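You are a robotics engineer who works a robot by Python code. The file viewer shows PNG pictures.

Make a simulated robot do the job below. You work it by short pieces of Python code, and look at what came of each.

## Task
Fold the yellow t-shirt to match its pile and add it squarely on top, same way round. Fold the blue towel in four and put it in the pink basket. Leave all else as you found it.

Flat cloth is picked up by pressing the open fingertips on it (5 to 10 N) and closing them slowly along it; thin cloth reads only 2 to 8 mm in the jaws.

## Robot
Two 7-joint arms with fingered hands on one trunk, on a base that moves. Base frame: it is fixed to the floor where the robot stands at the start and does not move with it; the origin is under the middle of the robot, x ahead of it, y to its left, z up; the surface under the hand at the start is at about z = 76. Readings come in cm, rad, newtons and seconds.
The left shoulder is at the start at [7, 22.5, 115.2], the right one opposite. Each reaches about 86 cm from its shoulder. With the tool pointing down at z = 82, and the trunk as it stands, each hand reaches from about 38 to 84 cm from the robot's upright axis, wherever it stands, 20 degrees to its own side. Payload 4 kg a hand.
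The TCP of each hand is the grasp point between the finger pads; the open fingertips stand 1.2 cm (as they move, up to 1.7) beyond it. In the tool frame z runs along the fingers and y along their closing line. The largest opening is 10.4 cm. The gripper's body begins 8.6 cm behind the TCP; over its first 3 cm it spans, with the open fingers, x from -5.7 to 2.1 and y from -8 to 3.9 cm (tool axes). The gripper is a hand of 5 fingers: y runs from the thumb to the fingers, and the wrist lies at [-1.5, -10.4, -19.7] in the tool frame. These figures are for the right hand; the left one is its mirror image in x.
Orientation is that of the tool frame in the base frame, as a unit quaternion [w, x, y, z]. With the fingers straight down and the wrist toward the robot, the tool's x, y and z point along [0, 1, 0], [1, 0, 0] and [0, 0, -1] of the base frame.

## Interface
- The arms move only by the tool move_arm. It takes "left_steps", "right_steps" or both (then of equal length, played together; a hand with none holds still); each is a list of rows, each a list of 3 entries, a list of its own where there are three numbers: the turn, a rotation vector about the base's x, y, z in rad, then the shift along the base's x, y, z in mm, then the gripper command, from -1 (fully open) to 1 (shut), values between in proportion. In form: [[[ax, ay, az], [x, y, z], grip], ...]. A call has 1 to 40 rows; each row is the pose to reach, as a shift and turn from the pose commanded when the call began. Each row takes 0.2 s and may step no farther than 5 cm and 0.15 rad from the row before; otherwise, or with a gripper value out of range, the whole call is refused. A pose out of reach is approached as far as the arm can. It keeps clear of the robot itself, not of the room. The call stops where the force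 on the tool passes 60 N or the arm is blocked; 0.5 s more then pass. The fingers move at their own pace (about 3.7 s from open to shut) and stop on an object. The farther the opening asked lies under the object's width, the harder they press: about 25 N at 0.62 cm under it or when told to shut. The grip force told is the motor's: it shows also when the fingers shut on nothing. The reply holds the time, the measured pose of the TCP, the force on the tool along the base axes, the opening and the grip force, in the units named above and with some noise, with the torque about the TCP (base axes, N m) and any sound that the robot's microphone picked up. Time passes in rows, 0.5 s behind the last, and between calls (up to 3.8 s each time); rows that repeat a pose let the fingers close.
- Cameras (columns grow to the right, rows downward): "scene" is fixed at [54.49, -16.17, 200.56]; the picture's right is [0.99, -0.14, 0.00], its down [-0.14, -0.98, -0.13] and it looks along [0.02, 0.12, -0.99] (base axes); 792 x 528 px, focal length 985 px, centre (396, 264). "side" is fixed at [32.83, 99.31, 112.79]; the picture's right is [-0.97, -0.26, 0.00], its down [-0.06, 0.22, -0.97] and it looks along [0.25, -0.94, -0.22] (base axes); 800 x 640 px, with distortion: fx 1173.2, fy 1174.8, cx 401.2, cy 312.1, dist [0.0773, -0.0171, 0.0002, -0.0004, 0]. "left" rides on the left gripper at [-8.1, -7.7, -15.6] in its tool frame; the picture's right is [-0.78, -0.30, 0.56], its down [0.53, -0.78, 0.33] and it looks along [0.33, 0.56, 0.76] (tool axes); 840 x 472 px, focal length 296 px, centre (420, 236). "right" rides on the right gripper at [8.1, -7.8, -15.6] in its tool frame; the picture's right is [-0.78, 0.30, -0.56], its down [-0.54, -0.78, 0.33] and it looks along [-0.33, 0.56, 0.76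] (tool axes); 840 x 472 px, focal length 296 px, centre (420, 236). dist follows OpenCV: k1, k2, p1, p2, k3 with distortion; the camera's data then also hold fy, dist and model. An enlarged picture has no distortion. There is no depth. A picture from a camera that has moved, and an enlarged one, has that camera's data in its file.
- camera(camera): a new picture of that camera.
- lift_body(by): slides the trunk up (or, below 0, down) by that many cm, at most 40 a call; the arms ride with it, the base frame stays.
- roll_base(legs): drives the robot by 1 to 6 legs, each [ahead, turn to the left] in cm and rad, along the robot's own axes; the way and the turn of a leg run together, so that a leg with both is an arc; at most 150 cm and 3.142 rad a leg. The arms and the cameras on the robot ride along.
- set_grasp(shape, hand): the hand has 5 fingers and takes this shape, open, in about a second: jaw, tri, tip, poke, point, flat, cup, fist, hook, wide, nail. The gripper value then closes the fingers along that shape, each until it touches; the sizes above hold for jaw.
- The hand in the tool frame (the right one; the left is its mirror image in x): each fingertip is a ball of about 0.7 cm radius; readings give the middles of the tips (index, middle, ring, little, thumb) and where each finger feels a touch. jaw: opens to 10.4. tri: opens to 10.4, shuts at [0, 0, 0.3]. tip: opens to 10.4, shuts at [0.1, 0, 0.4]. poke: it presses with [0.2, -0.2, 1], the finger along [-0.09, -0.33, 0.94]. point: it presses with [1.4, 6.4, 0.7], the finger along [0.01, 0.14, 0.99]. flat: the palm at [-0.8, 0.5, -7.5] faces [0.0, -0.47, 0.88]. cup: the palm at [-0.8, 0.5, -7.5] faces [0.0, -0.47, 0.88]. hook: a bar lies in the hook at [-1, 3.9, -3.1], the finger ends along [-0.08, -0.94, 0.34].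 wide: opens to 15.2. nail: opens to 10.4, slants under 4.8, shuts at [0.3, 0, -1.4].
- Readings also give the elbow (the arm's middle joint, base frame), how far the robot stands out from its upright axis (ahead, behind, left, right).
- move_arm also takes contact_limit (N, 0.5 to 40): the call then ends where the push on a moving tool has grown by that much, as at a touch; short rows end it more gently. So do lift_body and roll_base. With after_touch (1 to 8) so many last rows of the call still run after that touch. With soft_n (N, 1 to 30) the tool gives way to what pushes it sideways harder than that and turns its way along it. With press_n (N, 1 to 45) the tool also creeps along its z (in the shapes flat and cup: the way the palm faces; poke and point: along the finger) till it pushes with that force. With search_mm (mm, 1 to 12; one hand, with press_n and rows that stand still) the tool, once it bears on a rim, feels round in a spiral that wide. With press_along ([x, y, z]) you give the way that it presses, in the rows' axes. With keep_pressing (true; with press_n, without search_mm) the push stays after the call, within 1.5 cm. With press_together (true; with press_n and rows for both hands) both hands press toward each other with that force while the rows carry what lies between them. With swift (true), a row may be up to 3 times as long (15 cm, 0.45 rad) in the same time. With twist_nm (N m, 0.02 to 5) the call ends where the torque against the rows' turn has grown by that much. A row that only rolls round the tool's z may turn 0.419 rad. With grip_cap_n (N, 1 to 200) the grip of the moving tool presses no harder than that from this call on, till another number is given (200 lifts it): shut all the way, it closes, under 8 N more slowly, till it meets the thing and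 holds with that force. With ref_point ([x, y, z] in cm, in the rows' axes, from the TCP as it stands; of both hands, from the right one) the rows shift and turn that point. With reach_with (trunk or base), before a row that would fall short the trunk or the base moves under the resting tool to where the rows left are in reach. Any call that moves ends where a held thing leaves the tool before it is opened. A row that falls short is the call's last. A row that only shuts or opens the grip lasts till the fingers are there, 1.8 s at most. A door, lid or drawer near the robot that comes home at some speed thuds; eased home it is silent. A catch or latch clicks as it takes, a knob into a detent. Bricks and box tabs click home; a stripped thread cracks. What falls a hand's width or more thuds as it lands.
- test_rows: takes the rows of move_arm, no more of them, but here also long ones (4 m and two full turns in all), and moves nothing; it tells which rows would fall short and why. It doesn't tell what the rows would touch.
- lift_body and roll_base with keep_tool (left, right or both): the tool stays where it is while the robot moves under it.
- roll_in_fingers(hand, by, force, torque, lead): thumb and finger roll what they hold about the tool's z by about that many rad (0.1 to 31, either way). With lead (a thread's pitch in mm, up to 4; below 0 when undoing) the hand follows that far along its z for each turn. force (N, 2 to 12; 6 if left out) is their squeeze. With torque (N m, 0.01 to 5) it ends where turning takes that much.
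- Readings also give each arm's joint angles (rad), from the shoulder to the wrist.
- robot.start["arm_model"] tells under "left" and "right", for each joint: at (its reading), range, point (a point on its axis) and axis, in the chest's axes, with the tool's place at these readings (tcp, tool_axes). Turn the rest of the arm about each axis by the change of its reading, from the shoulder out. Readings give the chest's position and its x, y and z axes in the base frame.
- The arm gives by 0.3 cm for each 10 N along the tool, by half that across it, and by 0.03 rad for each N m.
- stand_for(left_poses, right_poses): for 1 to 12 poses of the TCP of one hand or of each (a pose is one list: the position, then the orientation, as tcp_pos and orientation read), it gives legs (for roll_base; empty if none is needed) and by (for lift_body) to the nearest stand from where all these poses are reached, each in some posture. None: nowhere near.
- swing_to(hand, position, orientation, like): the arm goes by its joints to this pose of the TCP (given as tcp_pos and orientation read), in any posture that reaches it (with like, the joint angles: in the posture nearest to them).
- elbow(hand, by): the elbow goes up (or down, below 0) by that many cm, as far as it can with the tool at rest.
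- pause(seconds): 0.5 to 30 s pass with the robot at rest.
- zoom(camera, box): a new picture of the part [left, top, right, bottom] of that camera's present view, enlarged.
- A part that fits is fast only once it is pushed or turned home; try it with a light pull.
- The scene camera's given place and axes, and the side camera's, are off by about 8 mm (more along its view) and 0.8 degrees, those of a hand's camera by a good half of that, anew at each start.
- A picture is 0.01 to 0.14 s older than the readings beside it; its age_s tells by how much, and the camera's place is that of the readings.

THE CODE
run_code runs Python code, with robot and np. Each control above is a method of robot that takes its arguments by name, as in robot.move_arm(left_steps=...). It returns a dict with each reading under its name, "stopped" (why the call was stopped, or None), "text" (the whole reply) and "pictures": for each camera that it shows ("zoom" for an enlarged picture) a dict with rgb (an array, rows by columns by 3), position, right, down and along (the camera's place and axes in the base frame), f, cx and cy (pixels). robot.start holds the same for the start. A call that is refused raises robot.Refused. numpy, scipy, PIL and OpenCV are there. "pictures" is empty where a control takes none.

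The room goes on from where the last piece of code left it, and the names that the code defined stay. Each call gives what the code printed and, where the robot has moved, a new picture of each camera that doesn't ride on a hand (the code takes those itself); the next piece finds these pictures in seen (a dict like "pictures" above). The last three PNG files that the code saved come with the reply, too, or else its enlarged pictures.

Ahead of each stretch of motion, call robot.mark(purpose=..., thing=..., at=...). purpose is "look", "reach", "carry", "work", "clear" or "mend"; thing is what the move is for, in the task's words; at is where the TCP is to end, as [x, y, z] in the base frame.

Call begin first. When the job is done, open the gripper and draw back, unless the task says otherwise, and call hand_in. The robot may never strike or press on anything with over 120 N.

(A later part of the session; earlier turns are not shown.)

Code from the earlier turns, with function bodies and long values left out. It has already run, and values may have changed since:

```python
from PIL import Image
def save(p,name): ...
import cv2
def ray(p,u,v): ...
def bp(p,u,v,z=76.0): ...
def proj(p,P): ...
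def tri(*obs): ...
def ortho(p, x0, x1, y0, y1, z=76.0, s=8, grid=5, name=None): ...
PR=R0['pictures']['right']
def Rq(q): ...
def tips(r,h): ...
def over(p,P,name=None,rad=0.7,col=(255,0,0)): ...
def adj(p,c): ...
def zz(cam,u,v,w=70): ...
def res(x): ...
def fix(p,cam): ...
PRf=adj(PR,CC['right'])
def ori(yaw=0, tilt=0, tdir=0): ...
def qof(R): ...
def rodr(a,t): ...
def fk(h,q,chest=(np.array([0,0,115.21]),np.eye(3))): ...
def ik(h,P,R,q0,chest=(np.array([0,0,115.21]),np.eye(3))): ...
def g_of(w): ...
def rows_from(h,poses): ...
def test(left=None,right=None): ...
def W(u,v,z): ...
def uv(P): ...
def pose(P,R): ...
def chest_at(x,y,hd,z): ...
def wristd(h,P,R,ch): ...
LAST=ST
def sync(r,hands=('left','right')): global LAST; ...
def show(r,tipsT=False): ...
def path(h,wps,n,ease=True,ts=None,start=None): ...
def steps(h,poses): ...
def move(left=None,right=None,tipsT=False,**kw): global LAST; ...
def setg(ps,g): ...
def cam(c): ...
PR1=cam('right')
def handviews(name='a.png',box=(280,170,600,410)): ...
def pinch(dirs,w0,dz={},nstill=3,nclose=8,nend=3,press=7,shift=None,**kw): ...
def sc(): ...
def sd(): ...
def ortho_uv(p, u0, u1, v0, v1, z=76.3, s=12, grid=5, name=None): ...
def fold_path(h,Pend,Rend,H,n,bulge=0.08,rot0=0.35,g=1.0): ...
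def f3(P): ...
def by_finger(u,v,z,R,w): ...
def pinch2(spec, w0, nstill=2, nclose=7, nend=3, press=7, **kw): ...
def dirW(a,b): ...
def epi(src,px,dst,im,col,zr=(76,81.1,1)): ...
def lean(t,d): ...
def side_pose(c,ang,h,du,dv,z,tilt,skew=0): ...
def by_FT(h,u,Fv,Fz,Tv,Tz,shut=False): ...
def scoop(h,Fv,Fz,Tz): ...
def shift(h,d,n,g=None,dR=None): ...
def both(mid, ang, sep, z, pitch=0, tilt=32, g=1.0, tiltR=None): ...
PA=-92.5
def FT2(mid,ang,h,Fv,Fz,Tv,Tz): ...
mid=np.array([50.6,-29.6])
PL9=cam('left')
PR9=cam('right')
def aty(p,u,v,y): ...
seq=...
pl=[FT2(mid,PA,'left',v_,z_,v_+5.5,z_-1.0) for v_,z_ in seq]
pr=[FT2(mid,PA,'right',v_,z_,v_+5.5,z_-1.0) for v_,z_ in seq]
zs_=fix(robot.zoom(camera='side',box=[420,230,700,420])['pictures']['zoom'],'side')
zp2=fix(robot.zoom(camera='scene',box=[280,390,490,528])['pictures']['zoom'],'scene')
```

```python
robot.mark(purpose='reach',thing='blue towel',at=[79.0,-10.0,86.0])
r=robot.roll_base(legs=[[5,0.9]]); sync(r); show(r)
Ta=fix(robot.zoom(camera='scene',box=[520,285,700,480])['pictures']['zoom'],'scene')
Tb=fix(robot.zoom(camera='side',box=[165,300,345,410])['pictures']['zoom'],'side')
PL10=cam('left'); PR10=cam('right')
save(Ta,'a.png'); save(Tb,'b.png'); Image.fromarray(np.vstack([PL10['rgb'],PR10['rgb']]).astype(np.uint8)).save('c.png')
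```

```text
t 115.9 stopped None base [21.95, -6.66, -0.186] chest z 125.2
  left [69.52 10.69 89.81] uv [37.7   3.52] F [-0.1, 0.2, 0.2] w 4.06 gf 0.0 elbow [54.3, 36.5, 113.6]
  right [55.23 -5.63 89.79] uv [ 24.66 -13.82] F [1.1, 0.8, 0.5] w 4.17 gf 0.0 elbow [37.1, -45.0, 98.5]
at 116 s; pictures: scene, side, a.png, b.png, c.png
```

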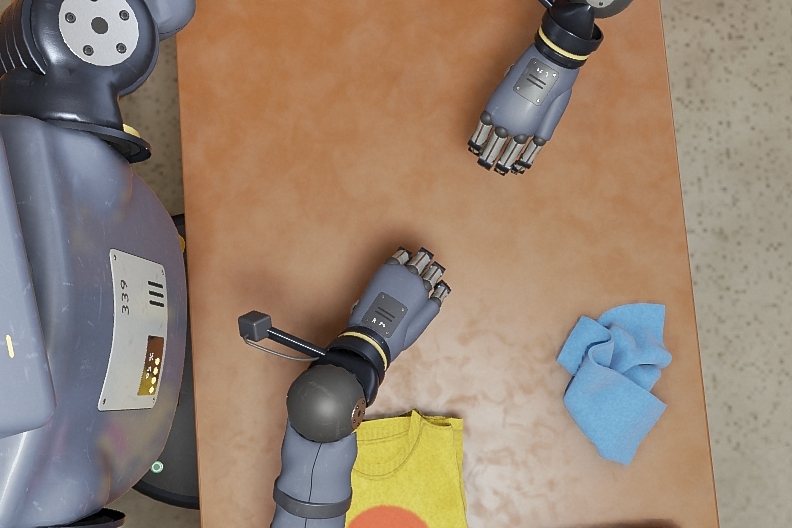

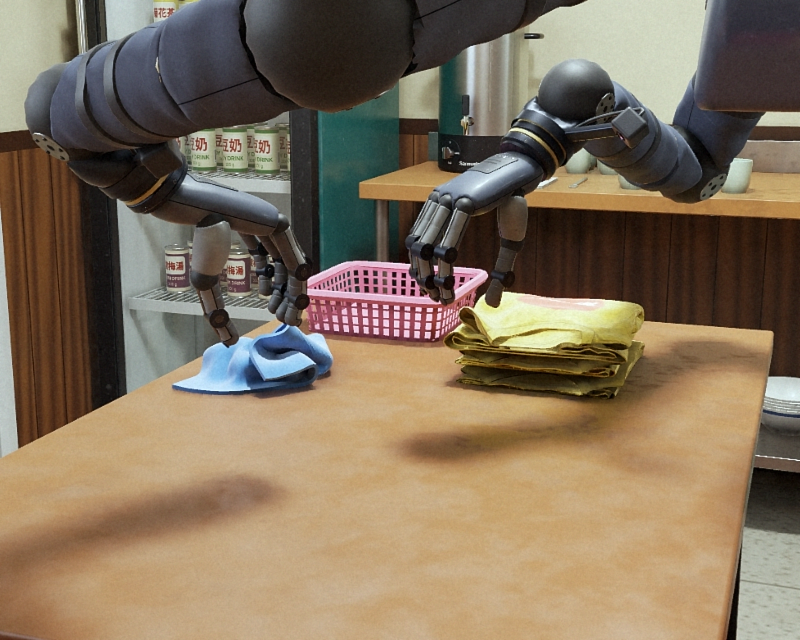

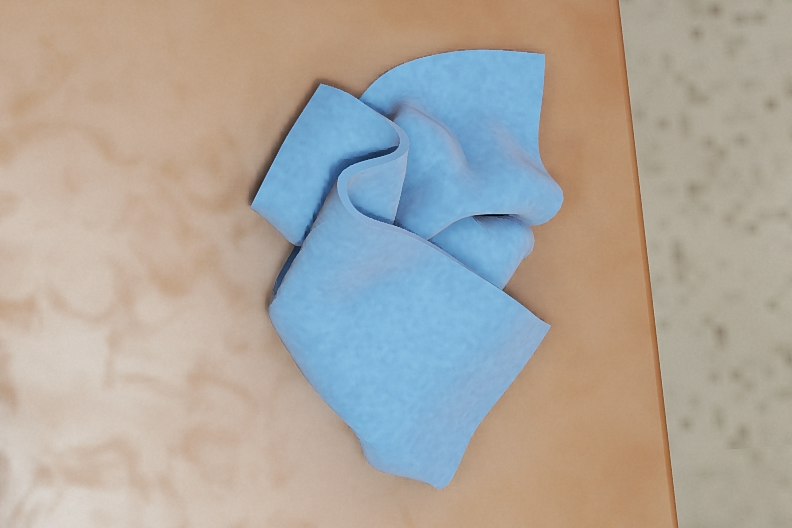

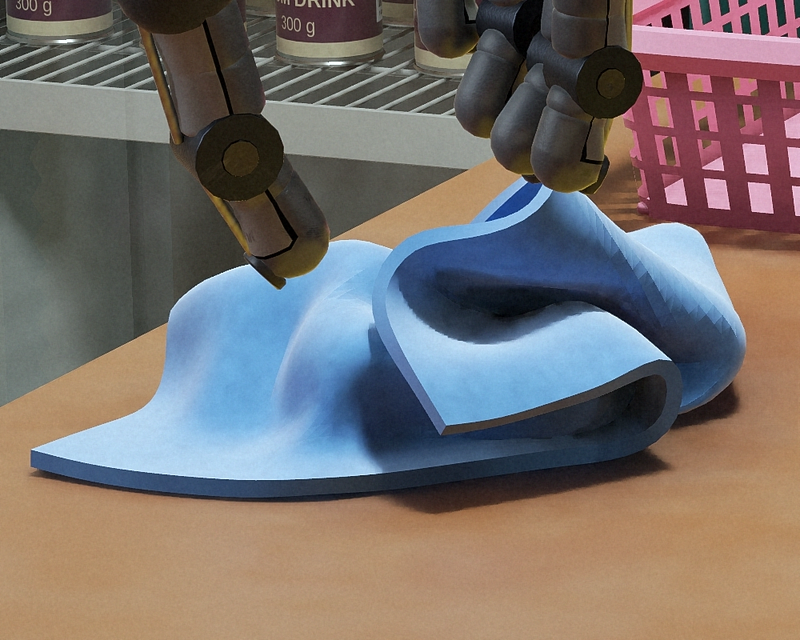

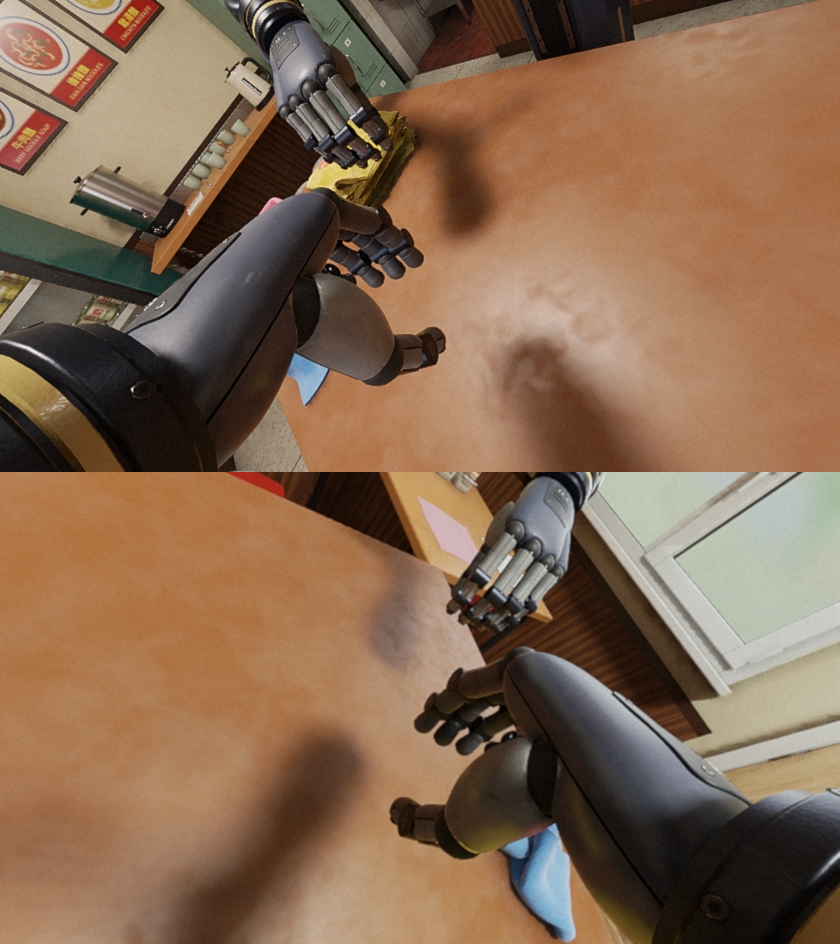

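```python
for nm,pa,pb in(('A',(545,54),(31,450)),('B',(321,84),(445,427)),('loopB',(251,205),(676,370)),('S1',(405,140),(378,295)),('S2',(343,185),(535,182)),('farfold',(440,488),(680,228))):
    X,e=tri((Ta,*pa),(Tb,*pb)); print(nm,X,e)
im=cv2.resize(np.ascontiguousarray(PR1['rgb'][130:300,320:490]).astype(np.uint8),None,fx=5,fy=5,interpolation=cv2.INTER_CUBIC)
q=dict(PR1); q['f']=PR1['f']*5; q['cx']=(PR1['cx']-320)*5; q['cy']=(PR1['cy']-130)*5; q['rgb']=im
im2=cv2.resize(np.ascontiguousarray(PR['rgb'][30:180,295:445]).astype(np.uint8),None,fx=5,fy=5,interpolation=cv2.INTER_CUBIC)
q2=dict(PRf); q2['f']=PR['f']*5; q2['cx']=(PR['cx']-295)*5; q2['cy']=(PR['cy']-30)*5; q2['rgb']=im2
for px,col in(((550,325),(255,0,0)),((430,240),(0,0,0)),((445,488),(0,255,0))):
    epi(Ta,px,q,im,col,(76,82,1)); epi(Ta,px,q2,im2,col,(76,82,1))
Image.fromarray(im).save('a.png'); Image.fromarray(im2).save('b.png')
print([bp(Ta,550,325,z_) for z_ in(76.5,78,80)])
```

```text
A [ 88.97 -11.33  76.57] [0.12, 0.12]
B [ 78.15 -11.22  78.03] [0.11, 0.11]
loopB [ 74.04 -16.18  78.38] [0.17, 0.17]
S1 [ 81.04 -14.35  80.25] [0.14, 0.14]
S2 [ 77.46 -15.92  82.92] [0.19, 0.19]
farfold [ 79.6  -30.15  78.29] [0.56, 0.56]
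[array([ 86.83, -23.69,  76.5 ]), array([ 86.43, -23.6 ,  78.  ]), array([ 85.91, -23.49,  80.  ])]
at 116 s; pictures: a.png, b.png
```

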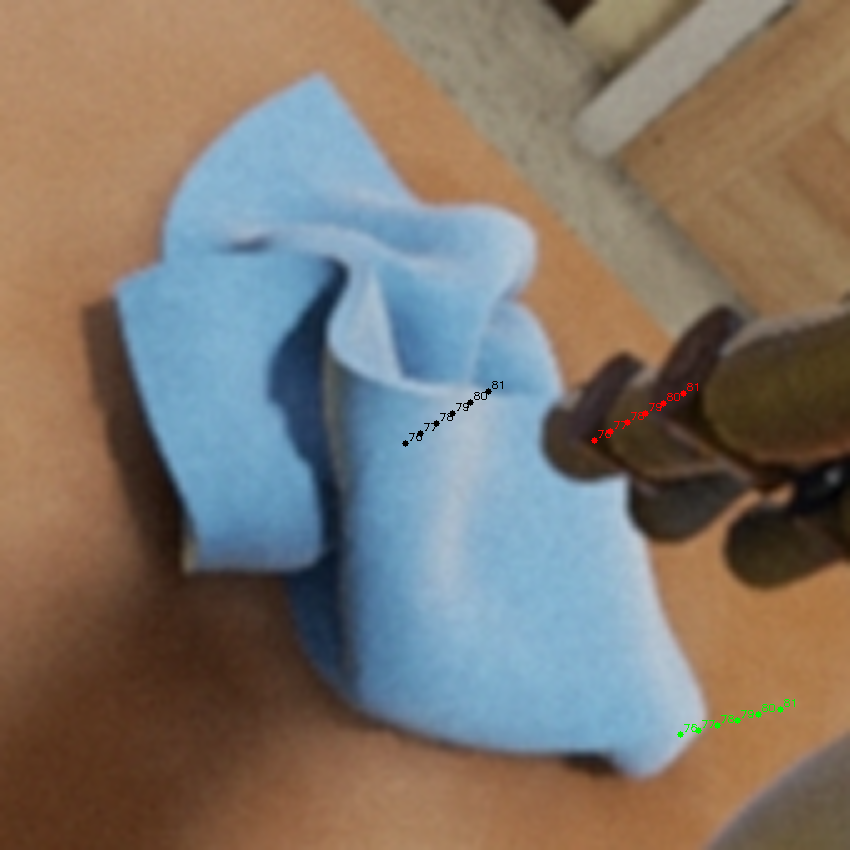

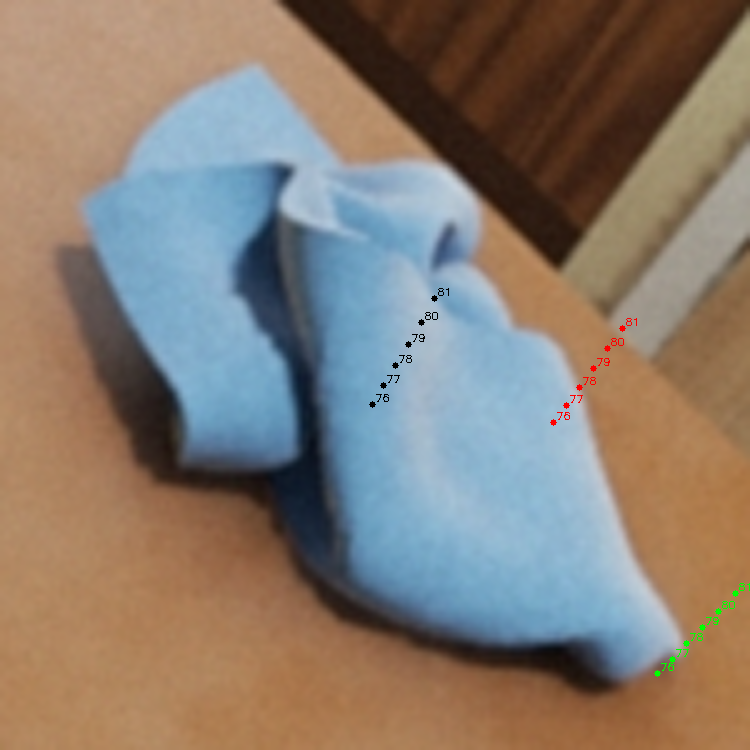

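```python
def FT3(F,T,shut=False):
    F=np.array(F,float); T=np.array(T,float); d=F-T; yaw=np.degrees(np.arctan2(d[1],d[0])); t=np.degrees(np.arctan2(d[2],np.hypot(d[0],d[1])))
    R=ori(yaw,t,yaw+180); return ((F+T)/2-R.apply([0,0,0.35]),R,1.0 if shut else g_of(np.linalg.norm(d)-1.42))
robot.mark(purpose='reach',thing='blue towel',at=[77.9,-11.5,78.6])
b0=FT3((77.9,-11.3,84.0),(77.8,-6.8,81.7)); b1=FT3((77.9,-13.0,80.8),(77.8,-8.6,78.3)); b2=FT3((77.9,-13.3,79.7),(77.8,-9.0,77.25))
pl=path('left',[b0,b1,b2],14,ts=[.62,.87,1])
pr=path('right',[(np.array([64,-20,91.]),ori(45),g_of(4.4))],14)
print(steps('left',pl),steps('right',pr)); t=robot.test_rows(left_steps=rows_from('left',pl),right_steps=rows_from('right',pr))['text']; print(t)
if t.startswith('every'):
    r=move(pl,pr); print(tips(r,'left'))
    handviews(box=(250,130,650,420)); save(robot.zoom(camera='side',box=[165,300,345,410])['pictures']['zoom'],'c.png')
```

```text
(3.37, 0.117) (1.53, 0.017)
every row is in reach
left fingertips at the last pose, as now bent (base frame): [[77.3, -13.6, 79.8], [79.0, -13.6, 79.8], [80.7, -13.5, 80.2], [82.2, -13.0, 81.4], [77.8, -8.7, 77.1]]
right fingertips at the last pose, as now bent (base frame): [[65.5, -17.6, 90.6], [66.7, -18.8, 90.6], [68.0, -20.0, 91.0], [69.1, -20.9, 92.2], [61.9, -22.1, 90.7]]
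t 119.1 stopped None base [21.95, -6.66, -0.186] chest z 125.2
  left [ 77.84 -11.02  78.79] uv [ 47.61 -17.51] F [0.7, -1.7, 1.0] w 3.59 gf 0.0 elbow [54.7, 23.5, 102.2]
  right [ 64.01 -20.05  91.  ] uv [ 34.48 -27.55] F [1.2, 1.9, 0.3] w 4.33 gf 0.1 elbow [38.9, -52.7, 105.8]
   ["left joints allow a turn about the tool's z of: [1.571, -0.698]", "right joints allow a turn about the tool's z of: [1.396, -3.491]"]
[[ 77.32 -13.3   79.7 ]
 [ 78.95 -13.36  79.73]
 [ 80.74 -13.07  79.95]
 [ 82.21 -12.7   81.14]
 [ 77.85  -8.89  77.22]]
at 119 s; pictures: scene, side, a.png, c.png
```

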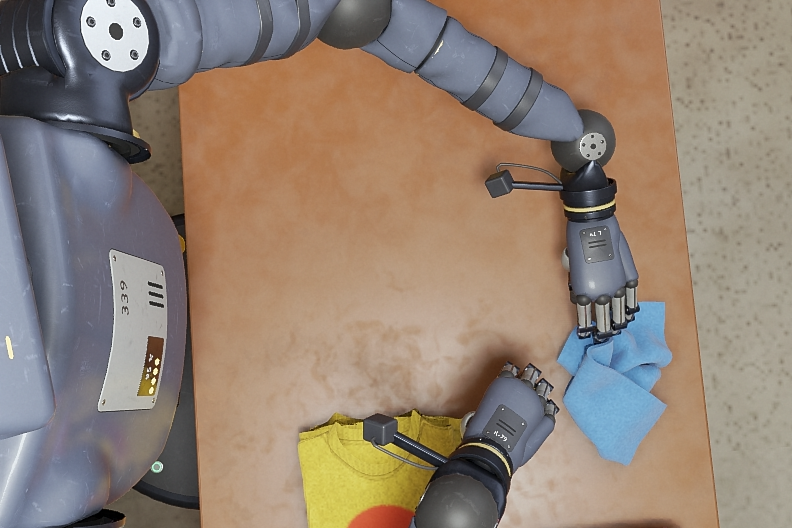

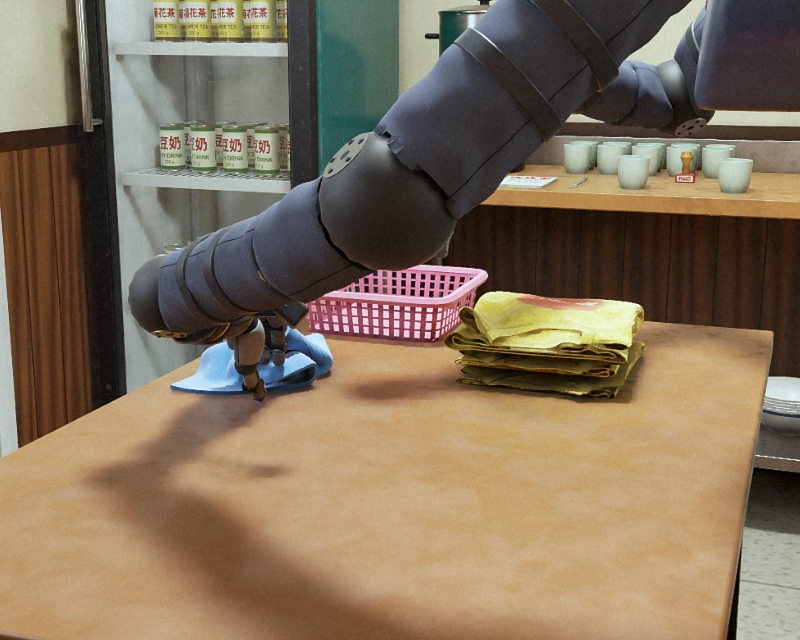

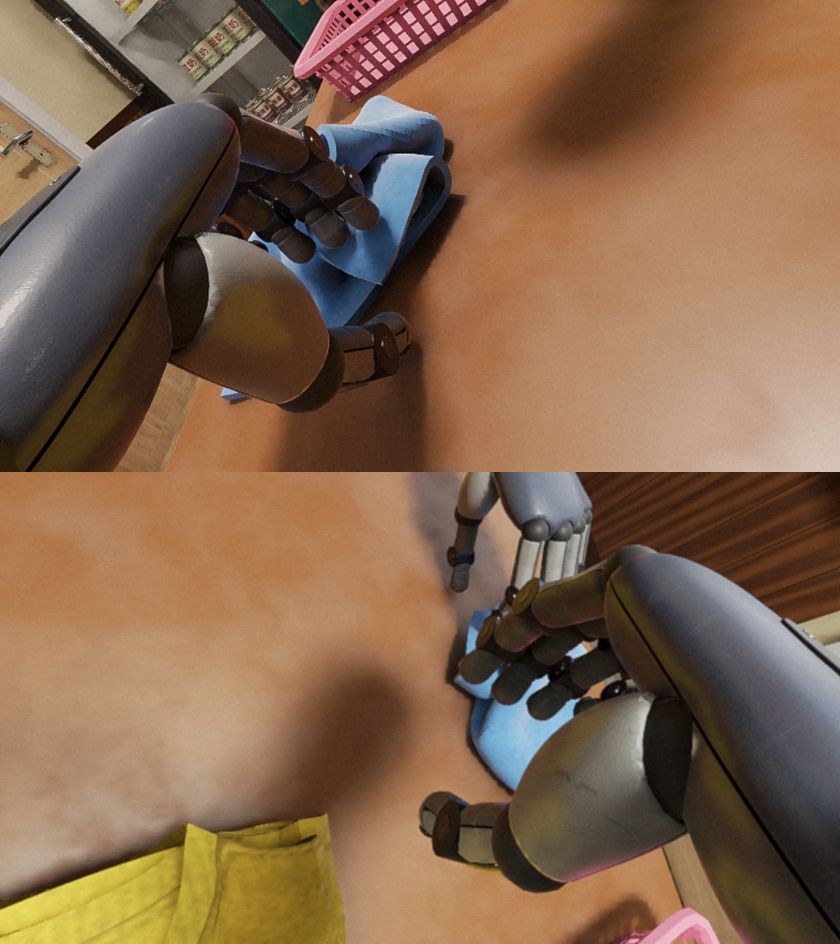

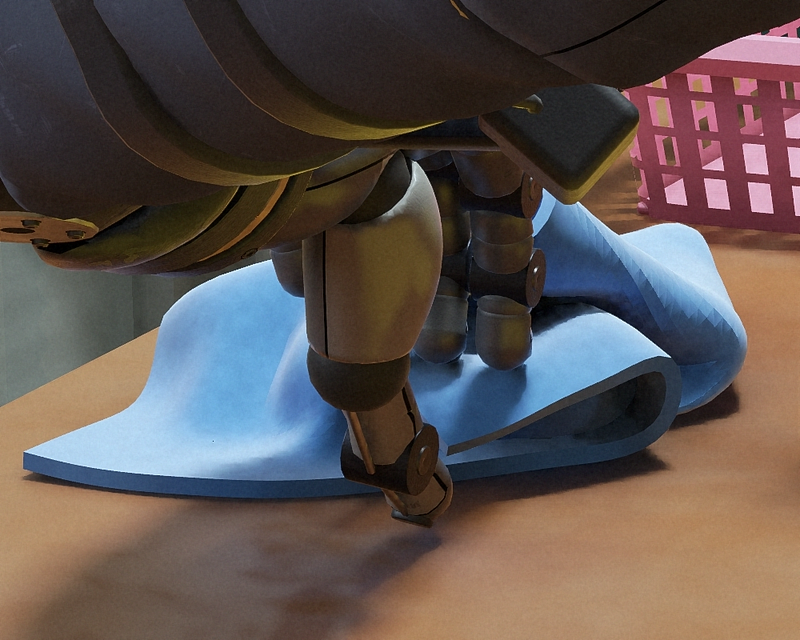

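```python
seq=[(-13.4,79.6,-9.2,76.95),(-13.5,79.45,-9.6,76.82),(-13.55,79.3,-10.1,76.8),(-13.6,79.15,-10.6,76.8),(-13.65,79.0,-11.1,76.85),(-13.65,78.95,-11.5,77.1),(-13.65,78.9,-11.85,77.4)]
pl=[FT3((78.0,a_,b_),(77.9,c_,d_)) for a_,b_,c_,d_ in seq]; pl+=[(pl[-1][0],pl[-1][1],g) for g in(0.92,1,1,1)]
print(steps('left',pl),[round(float(np.degrees(np.arccos(-p[1].as_matrix()[2,2])))) for p in pl])
r=move(pl,None,grip_cap_n=15,tipsT=True)
handviews(box=(280,170,600,410)); save(robot.zoom(camera='side',box=[165,300,345,410])['pictures']['zoom'],'c.png')
```

```text
(0.28, 0.045) [32, 34, 36, 38, 40, 41, 40, 40, 40, 40, 40]
t 122.7 stopped None base [21.95, -6.66, -0.186] chest z 125.17
  left [ 77.96 -12.61  78.46] uv [ 47.84 -19.09] F [-0.2, 0.3, -0.1] w 0.0 gf 15.1 elbow [53.4, 21.1, 100.2]
    tips [[-0.5, 0.56, 0.52], [1.14, 0.24, 0.4], [2.8, -0.04, -0.03], [4.15, 0.13, -1.23], [0.1, -0.17, 0.31]]
  right [ 63.99 -20.03  91.01] uv [ 34.46 -27.53] F [1.3, 1.7, 0.3] w 4.33 gf 0.0 elbow [38.9, -52.7, 105.8]
    tips [[0.62, 2.93, 0.39], [-1.1, 2.92, 0.37], [-2.86, 3.0, 0.02], [-4.2, 3.06, -1.24], [0.0, -2.99, 0.29]]
   ["left joints allow a turn about the tool's z of: [0.873, -1.396]"]
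at 123 s; pictures: scene, side, a.png, c.png
```

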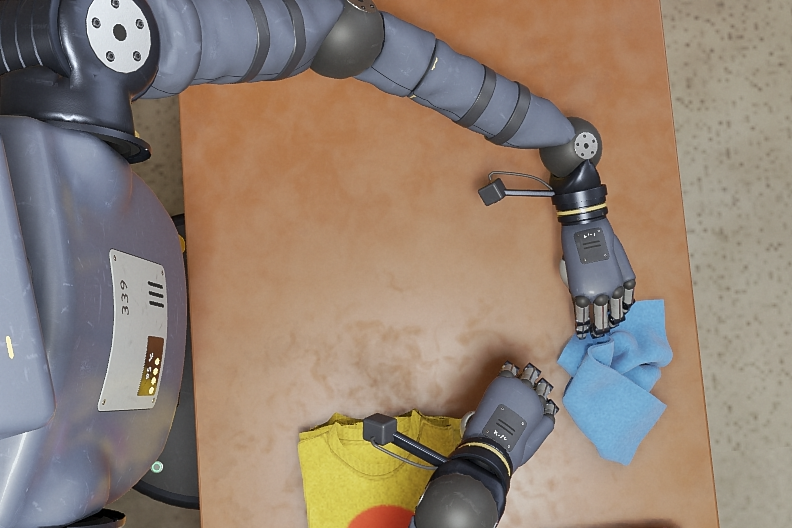

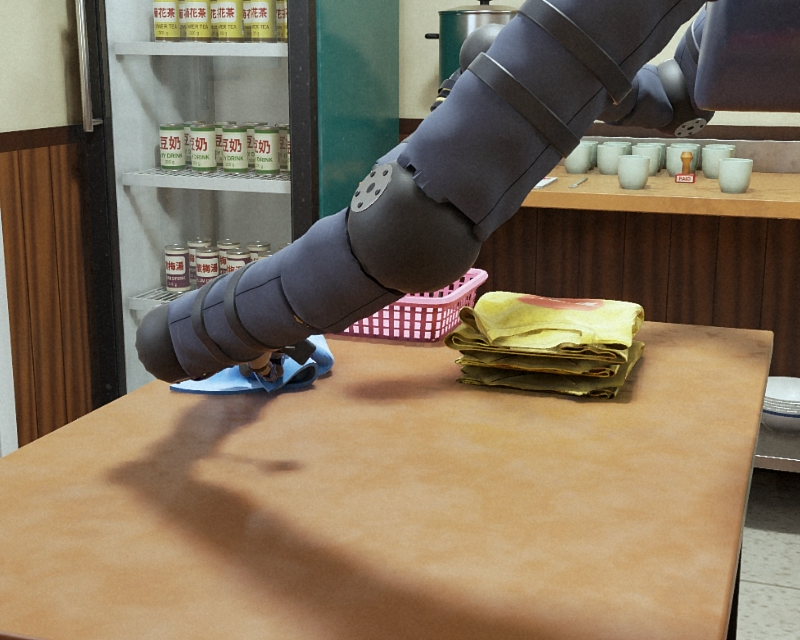

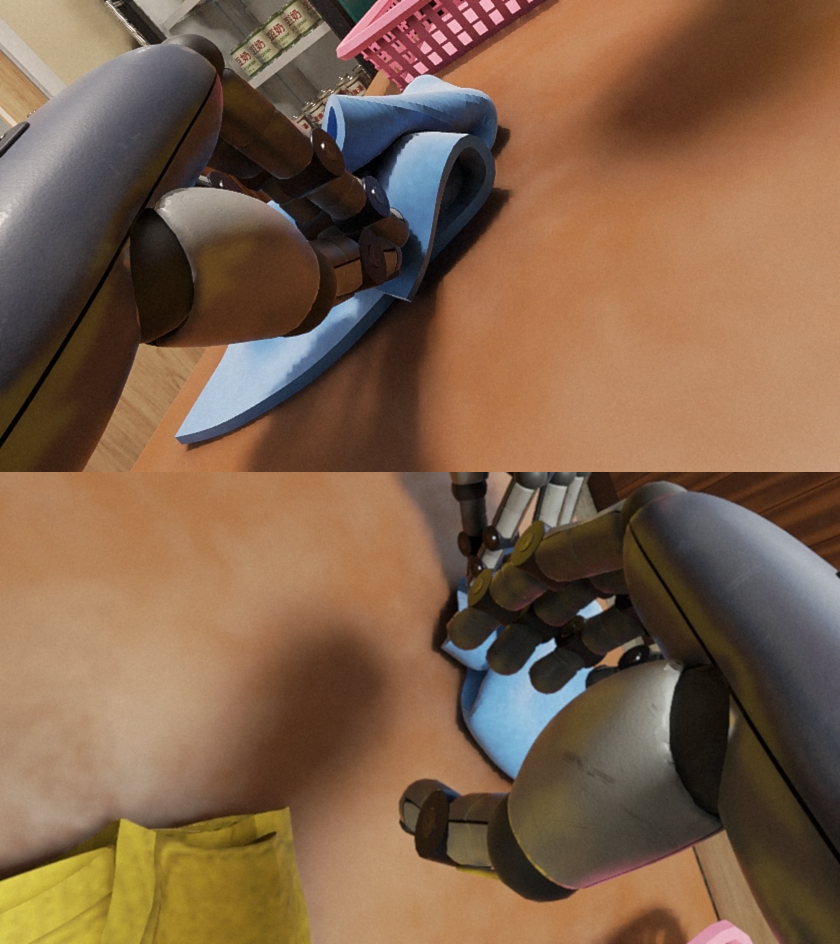

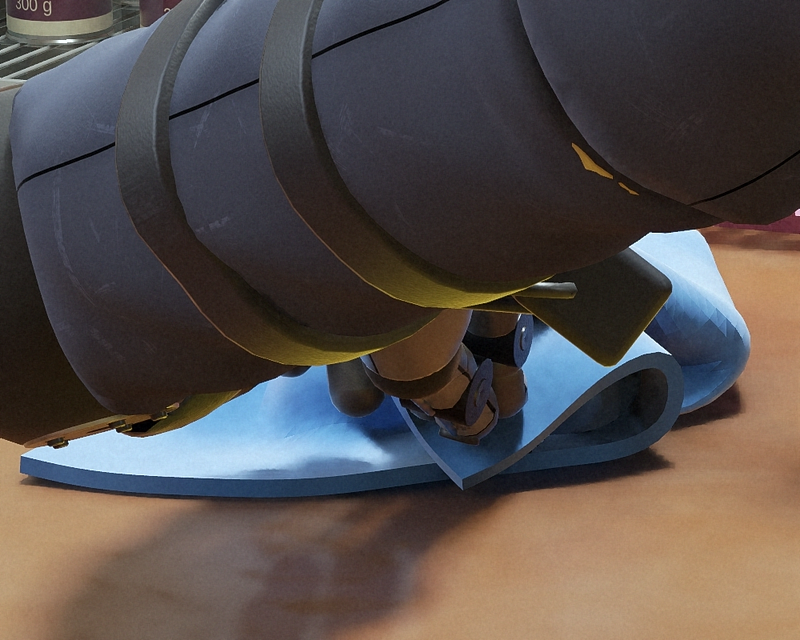

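```python
robot.mark(purpose='mend',thing='blue towel',at=[76.0,-10.0,80.0])
def FT4(T,yaw,tilt,w,shut=False):
    R=ori(yaw,tilt,yaw+180); return (np.array(T,float)-R.apply([0,-(w/2+0.71),0.32]),R,1.0 if shut else g_of(w))
pl=path('left',[FT4((77.7,-10.9,79.2),-85,42,1.0),FT4((76.0,-9.0,78.6),-68,46,2.8),FT4((75.4,-9.2,77.3),-60,48,2.8)],9,ts=[.3,.7,1])
print(steps('left',pl))
r=move(pl,None); print(tips(r,'left'))
La,_=handviews(box=(280,170,600,410)); Tb2=fix(robot.zoom(camera='side',box=[165,300,345,410])['pictures']['zoom'],'side'); save(Tb2,'c.png')
Ta2=fix(robot.zoom(camera='scene',box=[520,285,700,480])['pictures']['zoom'],'scene'); save(Ta2,'b.png')
```

```text
(0.84, 0.108)
t 125.5 stopped None base [21.95, -6.66, -0.186] chest z 125.23
  left [ 75.99 -10.24  79.07] uv [ 45.7  -16.87] F [-0.3, -0.5, -1.7] w 2.77 gf 0.0 elbow [41.9, 25.0, 95.4]
  right [ 63.98 -20.03  91.  ] uv [ 34.45 -27.53] F [1.2, 1.7, 0.7] w 4.33 gf 0.0 elbow [38.9, -52.7, 105.8]
   ["left joints allow a turn about the tool's z of: [5.236, -1.745]"]
[[ 76.39 -12.04  80.48]
 [ 77.81 -11.17  80.38]
 [ 79.18 -10.1   80.6 ]
 [ 80.    -8.7   81.59]
 [ 75.32  -9.17  77.23]]
at 126 s; pictures: scene, side, a.png, c.png, b.png
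```

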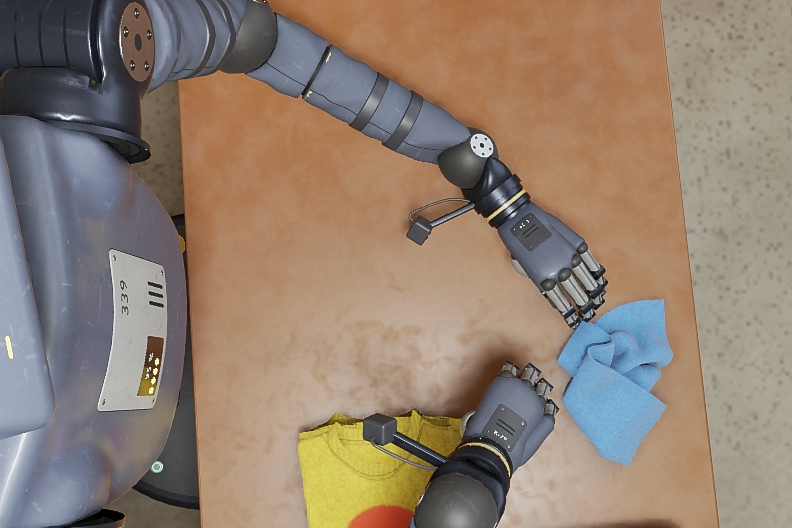

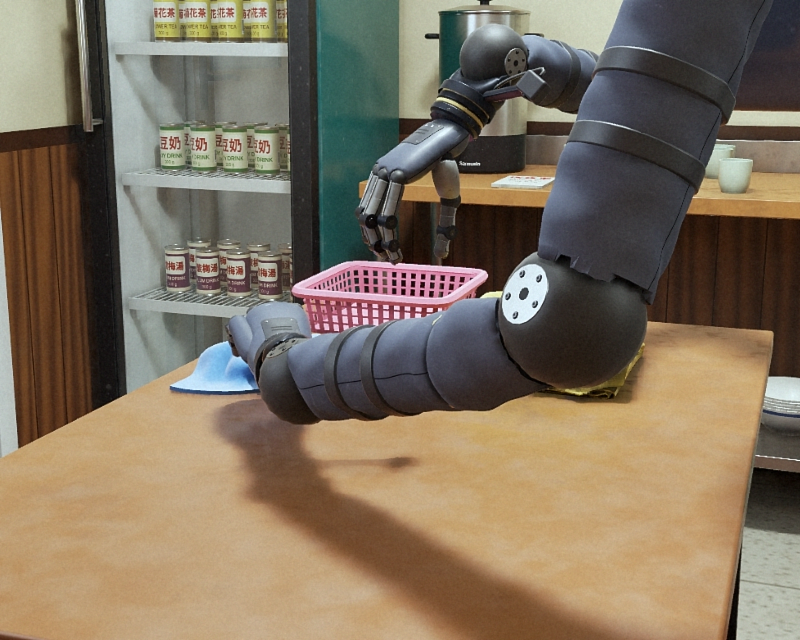

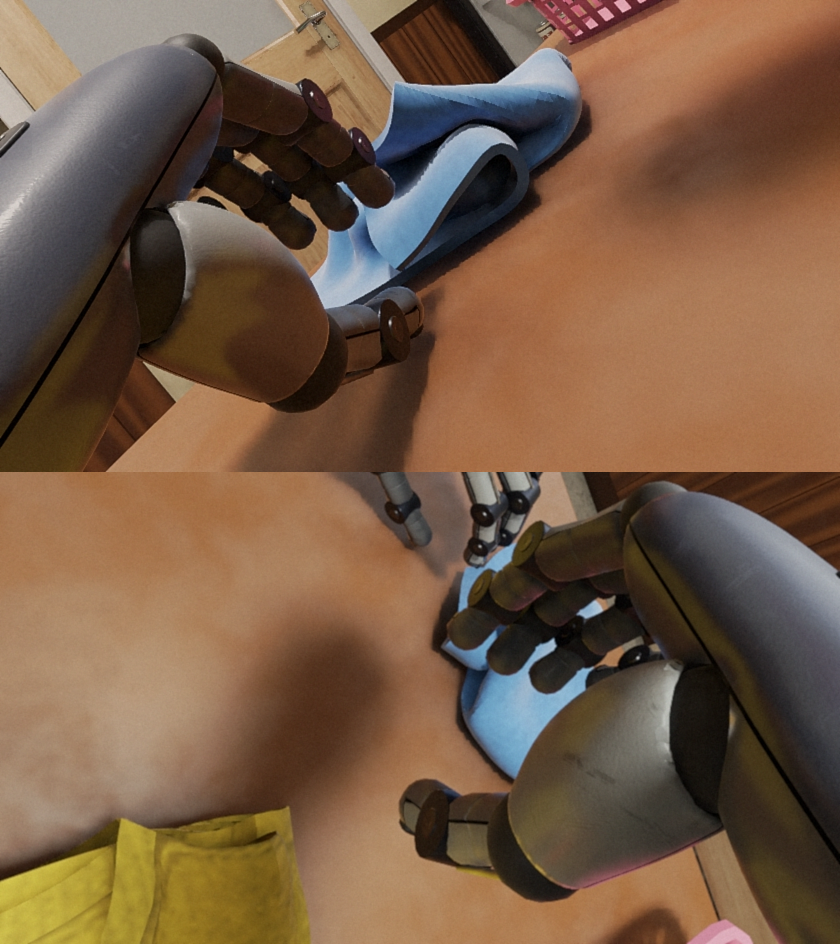

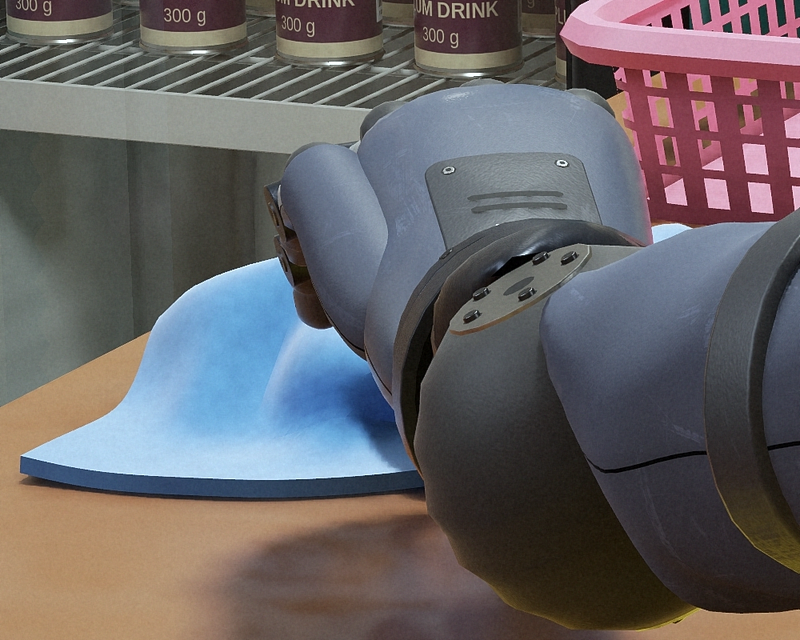

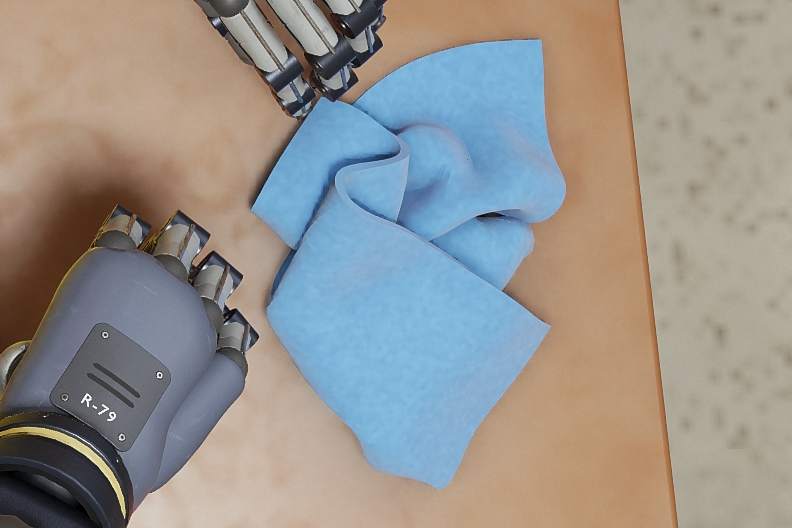

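```python
X,e=tri((La,398,268),(Ta2,322,96)); print('tip',X,e)
E0=bp(Ta2,322,96,77); E1=bp(Ta2,251,207,78.3)
n=np.cross(E1-E0,[0,0,1]); n/=np.linalg.norm(n); print(E0,E1,n)
def onplane(p,u,v,P,n): d=ray(p,u,v); o=p['position']; return o+d*((P-o)@n)/(d@n)
for px in((398,268),(420,240),(440,210),(460,180),(480,155),(505,142),(528,175)): print('top edge',px,onplane(La,*px,E0,n))
for px in((405,273),(428,246),(448,216),(468,186),(487,163),(505,155)): print('under',px,onplane(La,*px,E0,n))
for px in((360,297),(400,275),(440,250),(480,222),(510,195)): print('bottom layer top edge',px,bp(La,*px,76.45))
print('A',bp(Ta2,541,39,76.45),bp(Ta2,355,104,76.45),bp(Ta2,420,55,76.45))
```

```text
tip [ 78.22 -11.7   77.09] [0.09, 0.09]
[ 78.18 -11.77  77.  ] [ 73.87 -16.32  78.3 ] [-0.73  0.69  0.  ]
top edge (398, 268) [ 78.3  -11.65  77.09]
top edge (420, 240) [ 77.41 -12.58  77.47]
top edge (440, 210) [ 76.55 -13.49  77.96]
top edge (460, 180) [ 75.69 -14.39  78.44]
top edge (480, 155) [ 74.92 -15.21  78.77]
top edge (505, 142) [ 74.22 -15.94  78.62]
top edge (528, 175) [ 74.23 -15.93  77.12]
under (405, 273) [ 78.23 -11.72  76.78]
under (428, 246) [ 77.34 -12.66  77.11]
under (448, 216) [ 76.48 -13.57  77.6 ]
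under (468, 186) [ 75.62 -14.47  78.09]
under (487, 163) [ 74.89 -15.24  78.37]
under (505, 155) [ 74.41 -15.75  78.23]
bottom layer top edge (360, 297) [ 81.17 -11.23  76.45]
bottom layer top edge (400, 275) [ 79.34 -12.21  76.45]
bottom layer top edge (440, 250) [ 77.8  -13.36  76.45]
bottom layer top edge (480, 222) [ 76.49 -14.71  76.45]
bottom layer top edge (510, 195) [ 75.83 -16.24  76.45]
A [ 88.83 -10.65  76.45] [ 79.74 -12.34  76.45] [ 83.13 -10.55  76.45]
at 126 s; pictures: none, as the robot has not moved
```

```python
robot.mark(purpose='reach',thing='blue towel',at=[85.7,-12.4,77.6])
WA=4.0; GA=g_of(WA); RA=ori(3)
pl=path('left',[(np.array([77.5,-8.3,83.5]),ori(-48,33,132),GA),(np.array([84.8,-11.2,83.3]),ori(-5,5,175),GA),(np.array([85.6,-12.3,80.0]),RA,GA),(np.array([85.6,-12.35,77.6]),RA,GA)],18,ts=[.28,.66,.84,1])
pr=path('right',[(np.array([60,-22,95.]),ori(30),g_of(5.5))],18)
print(steps('left',pl),steps('right',pr)); t=robot.test_rows(left_steps=rows_from('left',pl),right_steps=rows_from('right',pr))['text']; print(t)
if t.startswith('every'):
    r=move(pl,pr); print(tips(r,'left'))
    save(robot.zoom(camera='left',box=[280,170,600,410])['pictures']['zoom'],'a.png'); save(robot.zoom(camera='side',box=[145,300,345,420])['pictures']['zoom'],'c.png')
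```

```text
(1.88, 0.165) (0.42, 0.018)
left hand would fall short: row 9, 10, 11, 12, 13, 14, 15, 16, 17, 18 (row 9: joint 3, 5 at its end (1 is at the shoulder); short by 1.8 cm and 0.175 rad; another posture of the arm reaches the last pose; with reach_with the robot looks for a place from which the rows are in reach)
left fingertips at the last pose, as now bent (base frame): [[87.7, -12.9, 77.2], [87.6, -11.2, 77.2], [87.5, -9.5, 77.6], [87.6, -8.1, 78.8], [83.4, -12.5, 77.3]]
right fingertips at the last pose, as now bent (base frame): [[62.2, -20.1, 94.6], [63.0, -21.5, 94.6], [64.0, -23.0, 95.0], [64.8, -24.1, 96.2], [57.4, -23.5, 94.7]]
at 126 s; pictures: scene, side
```

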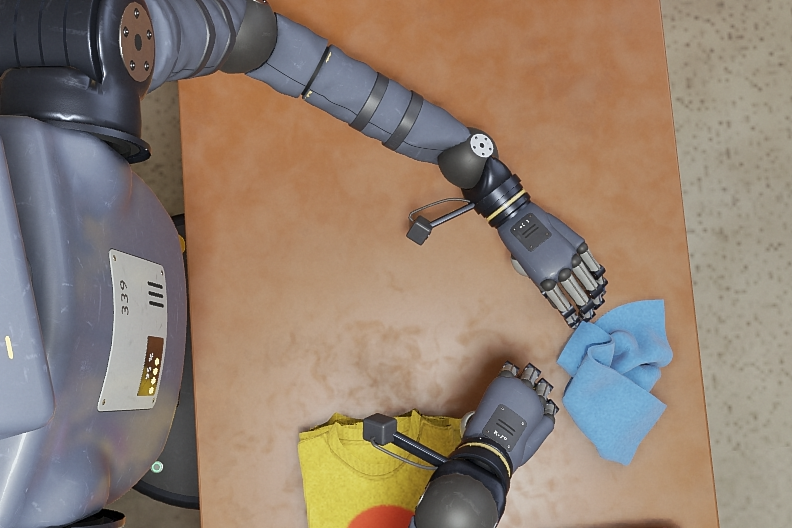

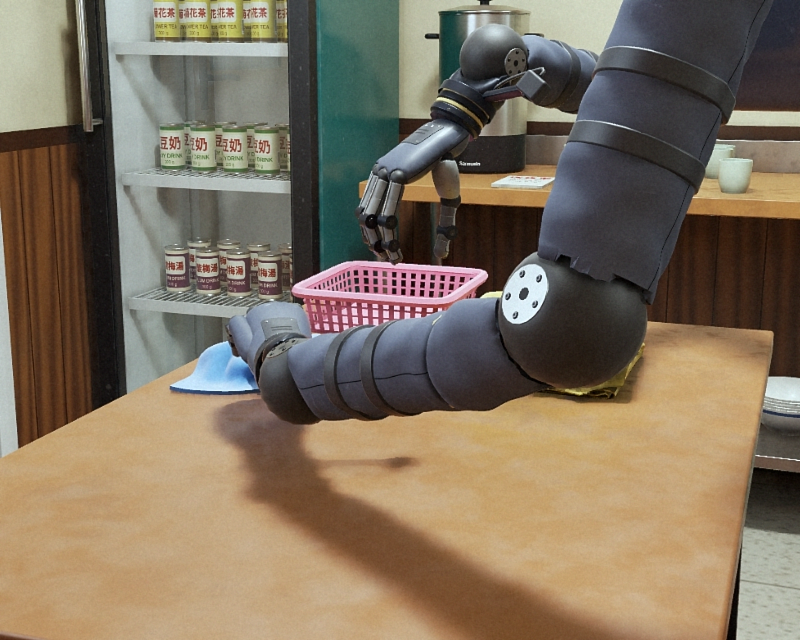

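```python
print(LAST['left_joint angles'])
fin=[(np.array([85.6,-12.3,80.0]),RA,GA),(np.array([85.6,-12.35,77.6]),RA,GA)]
cands={'a':[(np.array([77.5,-8.3,83.]),ori(-62,20,118),GA),(np.array([82,-10,84.]),ori(-45,0),GA),(np.array([85.3,-11.8,82.5]),ori(-5),GA)],
'b':[(np.array([77.5,-8.3,83.]),ori(-75,25,105),GA),(np.array([82,-10,84.]),ori(-55,0),GA),(np.array([85.3,-11.8,82.5]),ori(-5),GA)],
'c':[(np.array([77.5,-8.3,84.]),ori(-40,48,140),GA),(np.array([82,-10,85.]),ori(-15,25,165),GA),(np.array([85.3,-11.8,82.5]),ori(0,3,180),GA)]}
PP={}
for k,w in cands.items():
    PP[k]=path('left',w+fin,24); print(k,steps('left',PP[k]),robot.test_rows(left_steps=rows_from('left',PP[k]))['text'].split('\n')[0])
```

```text
[0.169, 0.419, -0.578, 1.325, 2.438, -0.482, -2.058]
a (1.18, 0.115) left hand would fall short: row 12, 13, 14, 15, 16, 17, 18, 19, 20, 21, 22, 23, 24 (row 12: joint 3, 5 at its end (1 is at the shoulder); short by 1.1 cm and 0.122 rad; another posture of the arm reaches the last pose; with reach_with the robot looks for a place from which the rows are in reach)
b (1.2, 0.132) every row is in reach
c (1.13, 0.096) every row is in reach
at 126 s; pictures: scene, side
```

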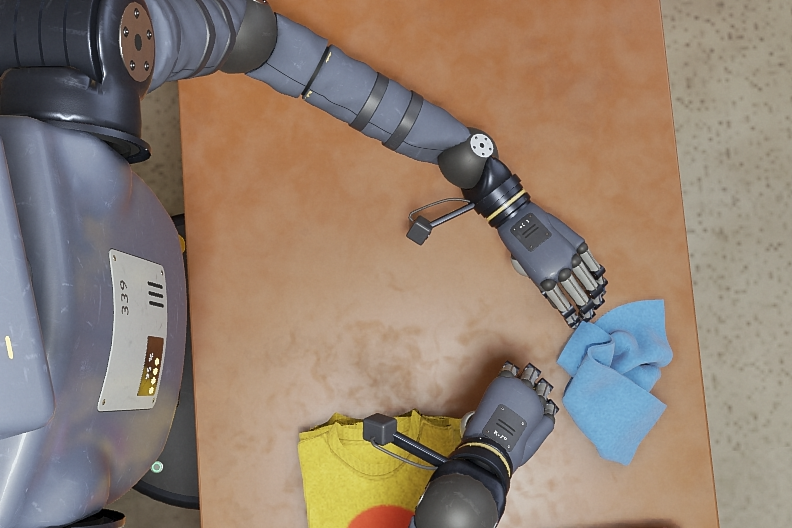

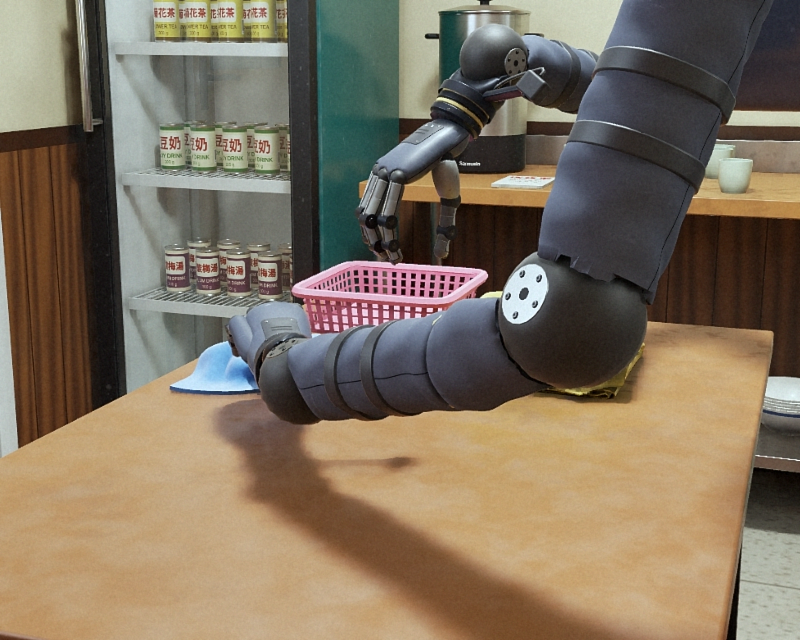

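```python
pl=PP['b']; pr=path('right',[(np.array([60,-22,95.]),ori(30),g_of(5.5))],24)
r=move(pl,pr); print(tips(r,'left'),r['left_joint angles'])
save(robot.zoom(camera='left',box=[280,170,600,410])['pictures']['zoom'],'a.png'); save(robot.zoom(camera='side',box=[145,300,345,420])['pictures']['zoom'],'c.png')
```

```text
t 128.9 stopped None base [21.95, -6.66, -0.186] chest z 125.2
  left [81.88 -9.9  83.88] uv [ 51.55 -16.1 ] F [0.4, 0.4, 0.6] w 3.98 gf 0.0 elbow [65.8, 16.7, 127.1]
  right [ 61.76 -21.09  93.23] uv [ 32.32 -28.75] F [2.5, 1.1, 0.4] w 4.91 gf 0.0 elbow [37.6, -53.8, 106.2]
   ['left hand out of reach, approached as far as the arm can: row 13 (row 13: joint 3, 5 at its end (1 is at the shoulder); short by 0.8 cm and 0.14 rad)', "left joints allow a turn about the tool's z of: [1.396, 0.0]", "right joints allow a turn about the tool's z of: [1.047, -3.665]"]
[[ 82.9  -12.53  83.56]
 [ 84.27 -11.64  83.62]
 [ 85.79 -10.71  83.99]
 [ 87.09 -10.02  85.25]
 [ 80.32  -7.47  83.41]] [1.682, 0.3, -2.566, 1.415, 2.763, 0.044, -0.745]
at 129 s; pictures: scene, side, a.png, c.png
```

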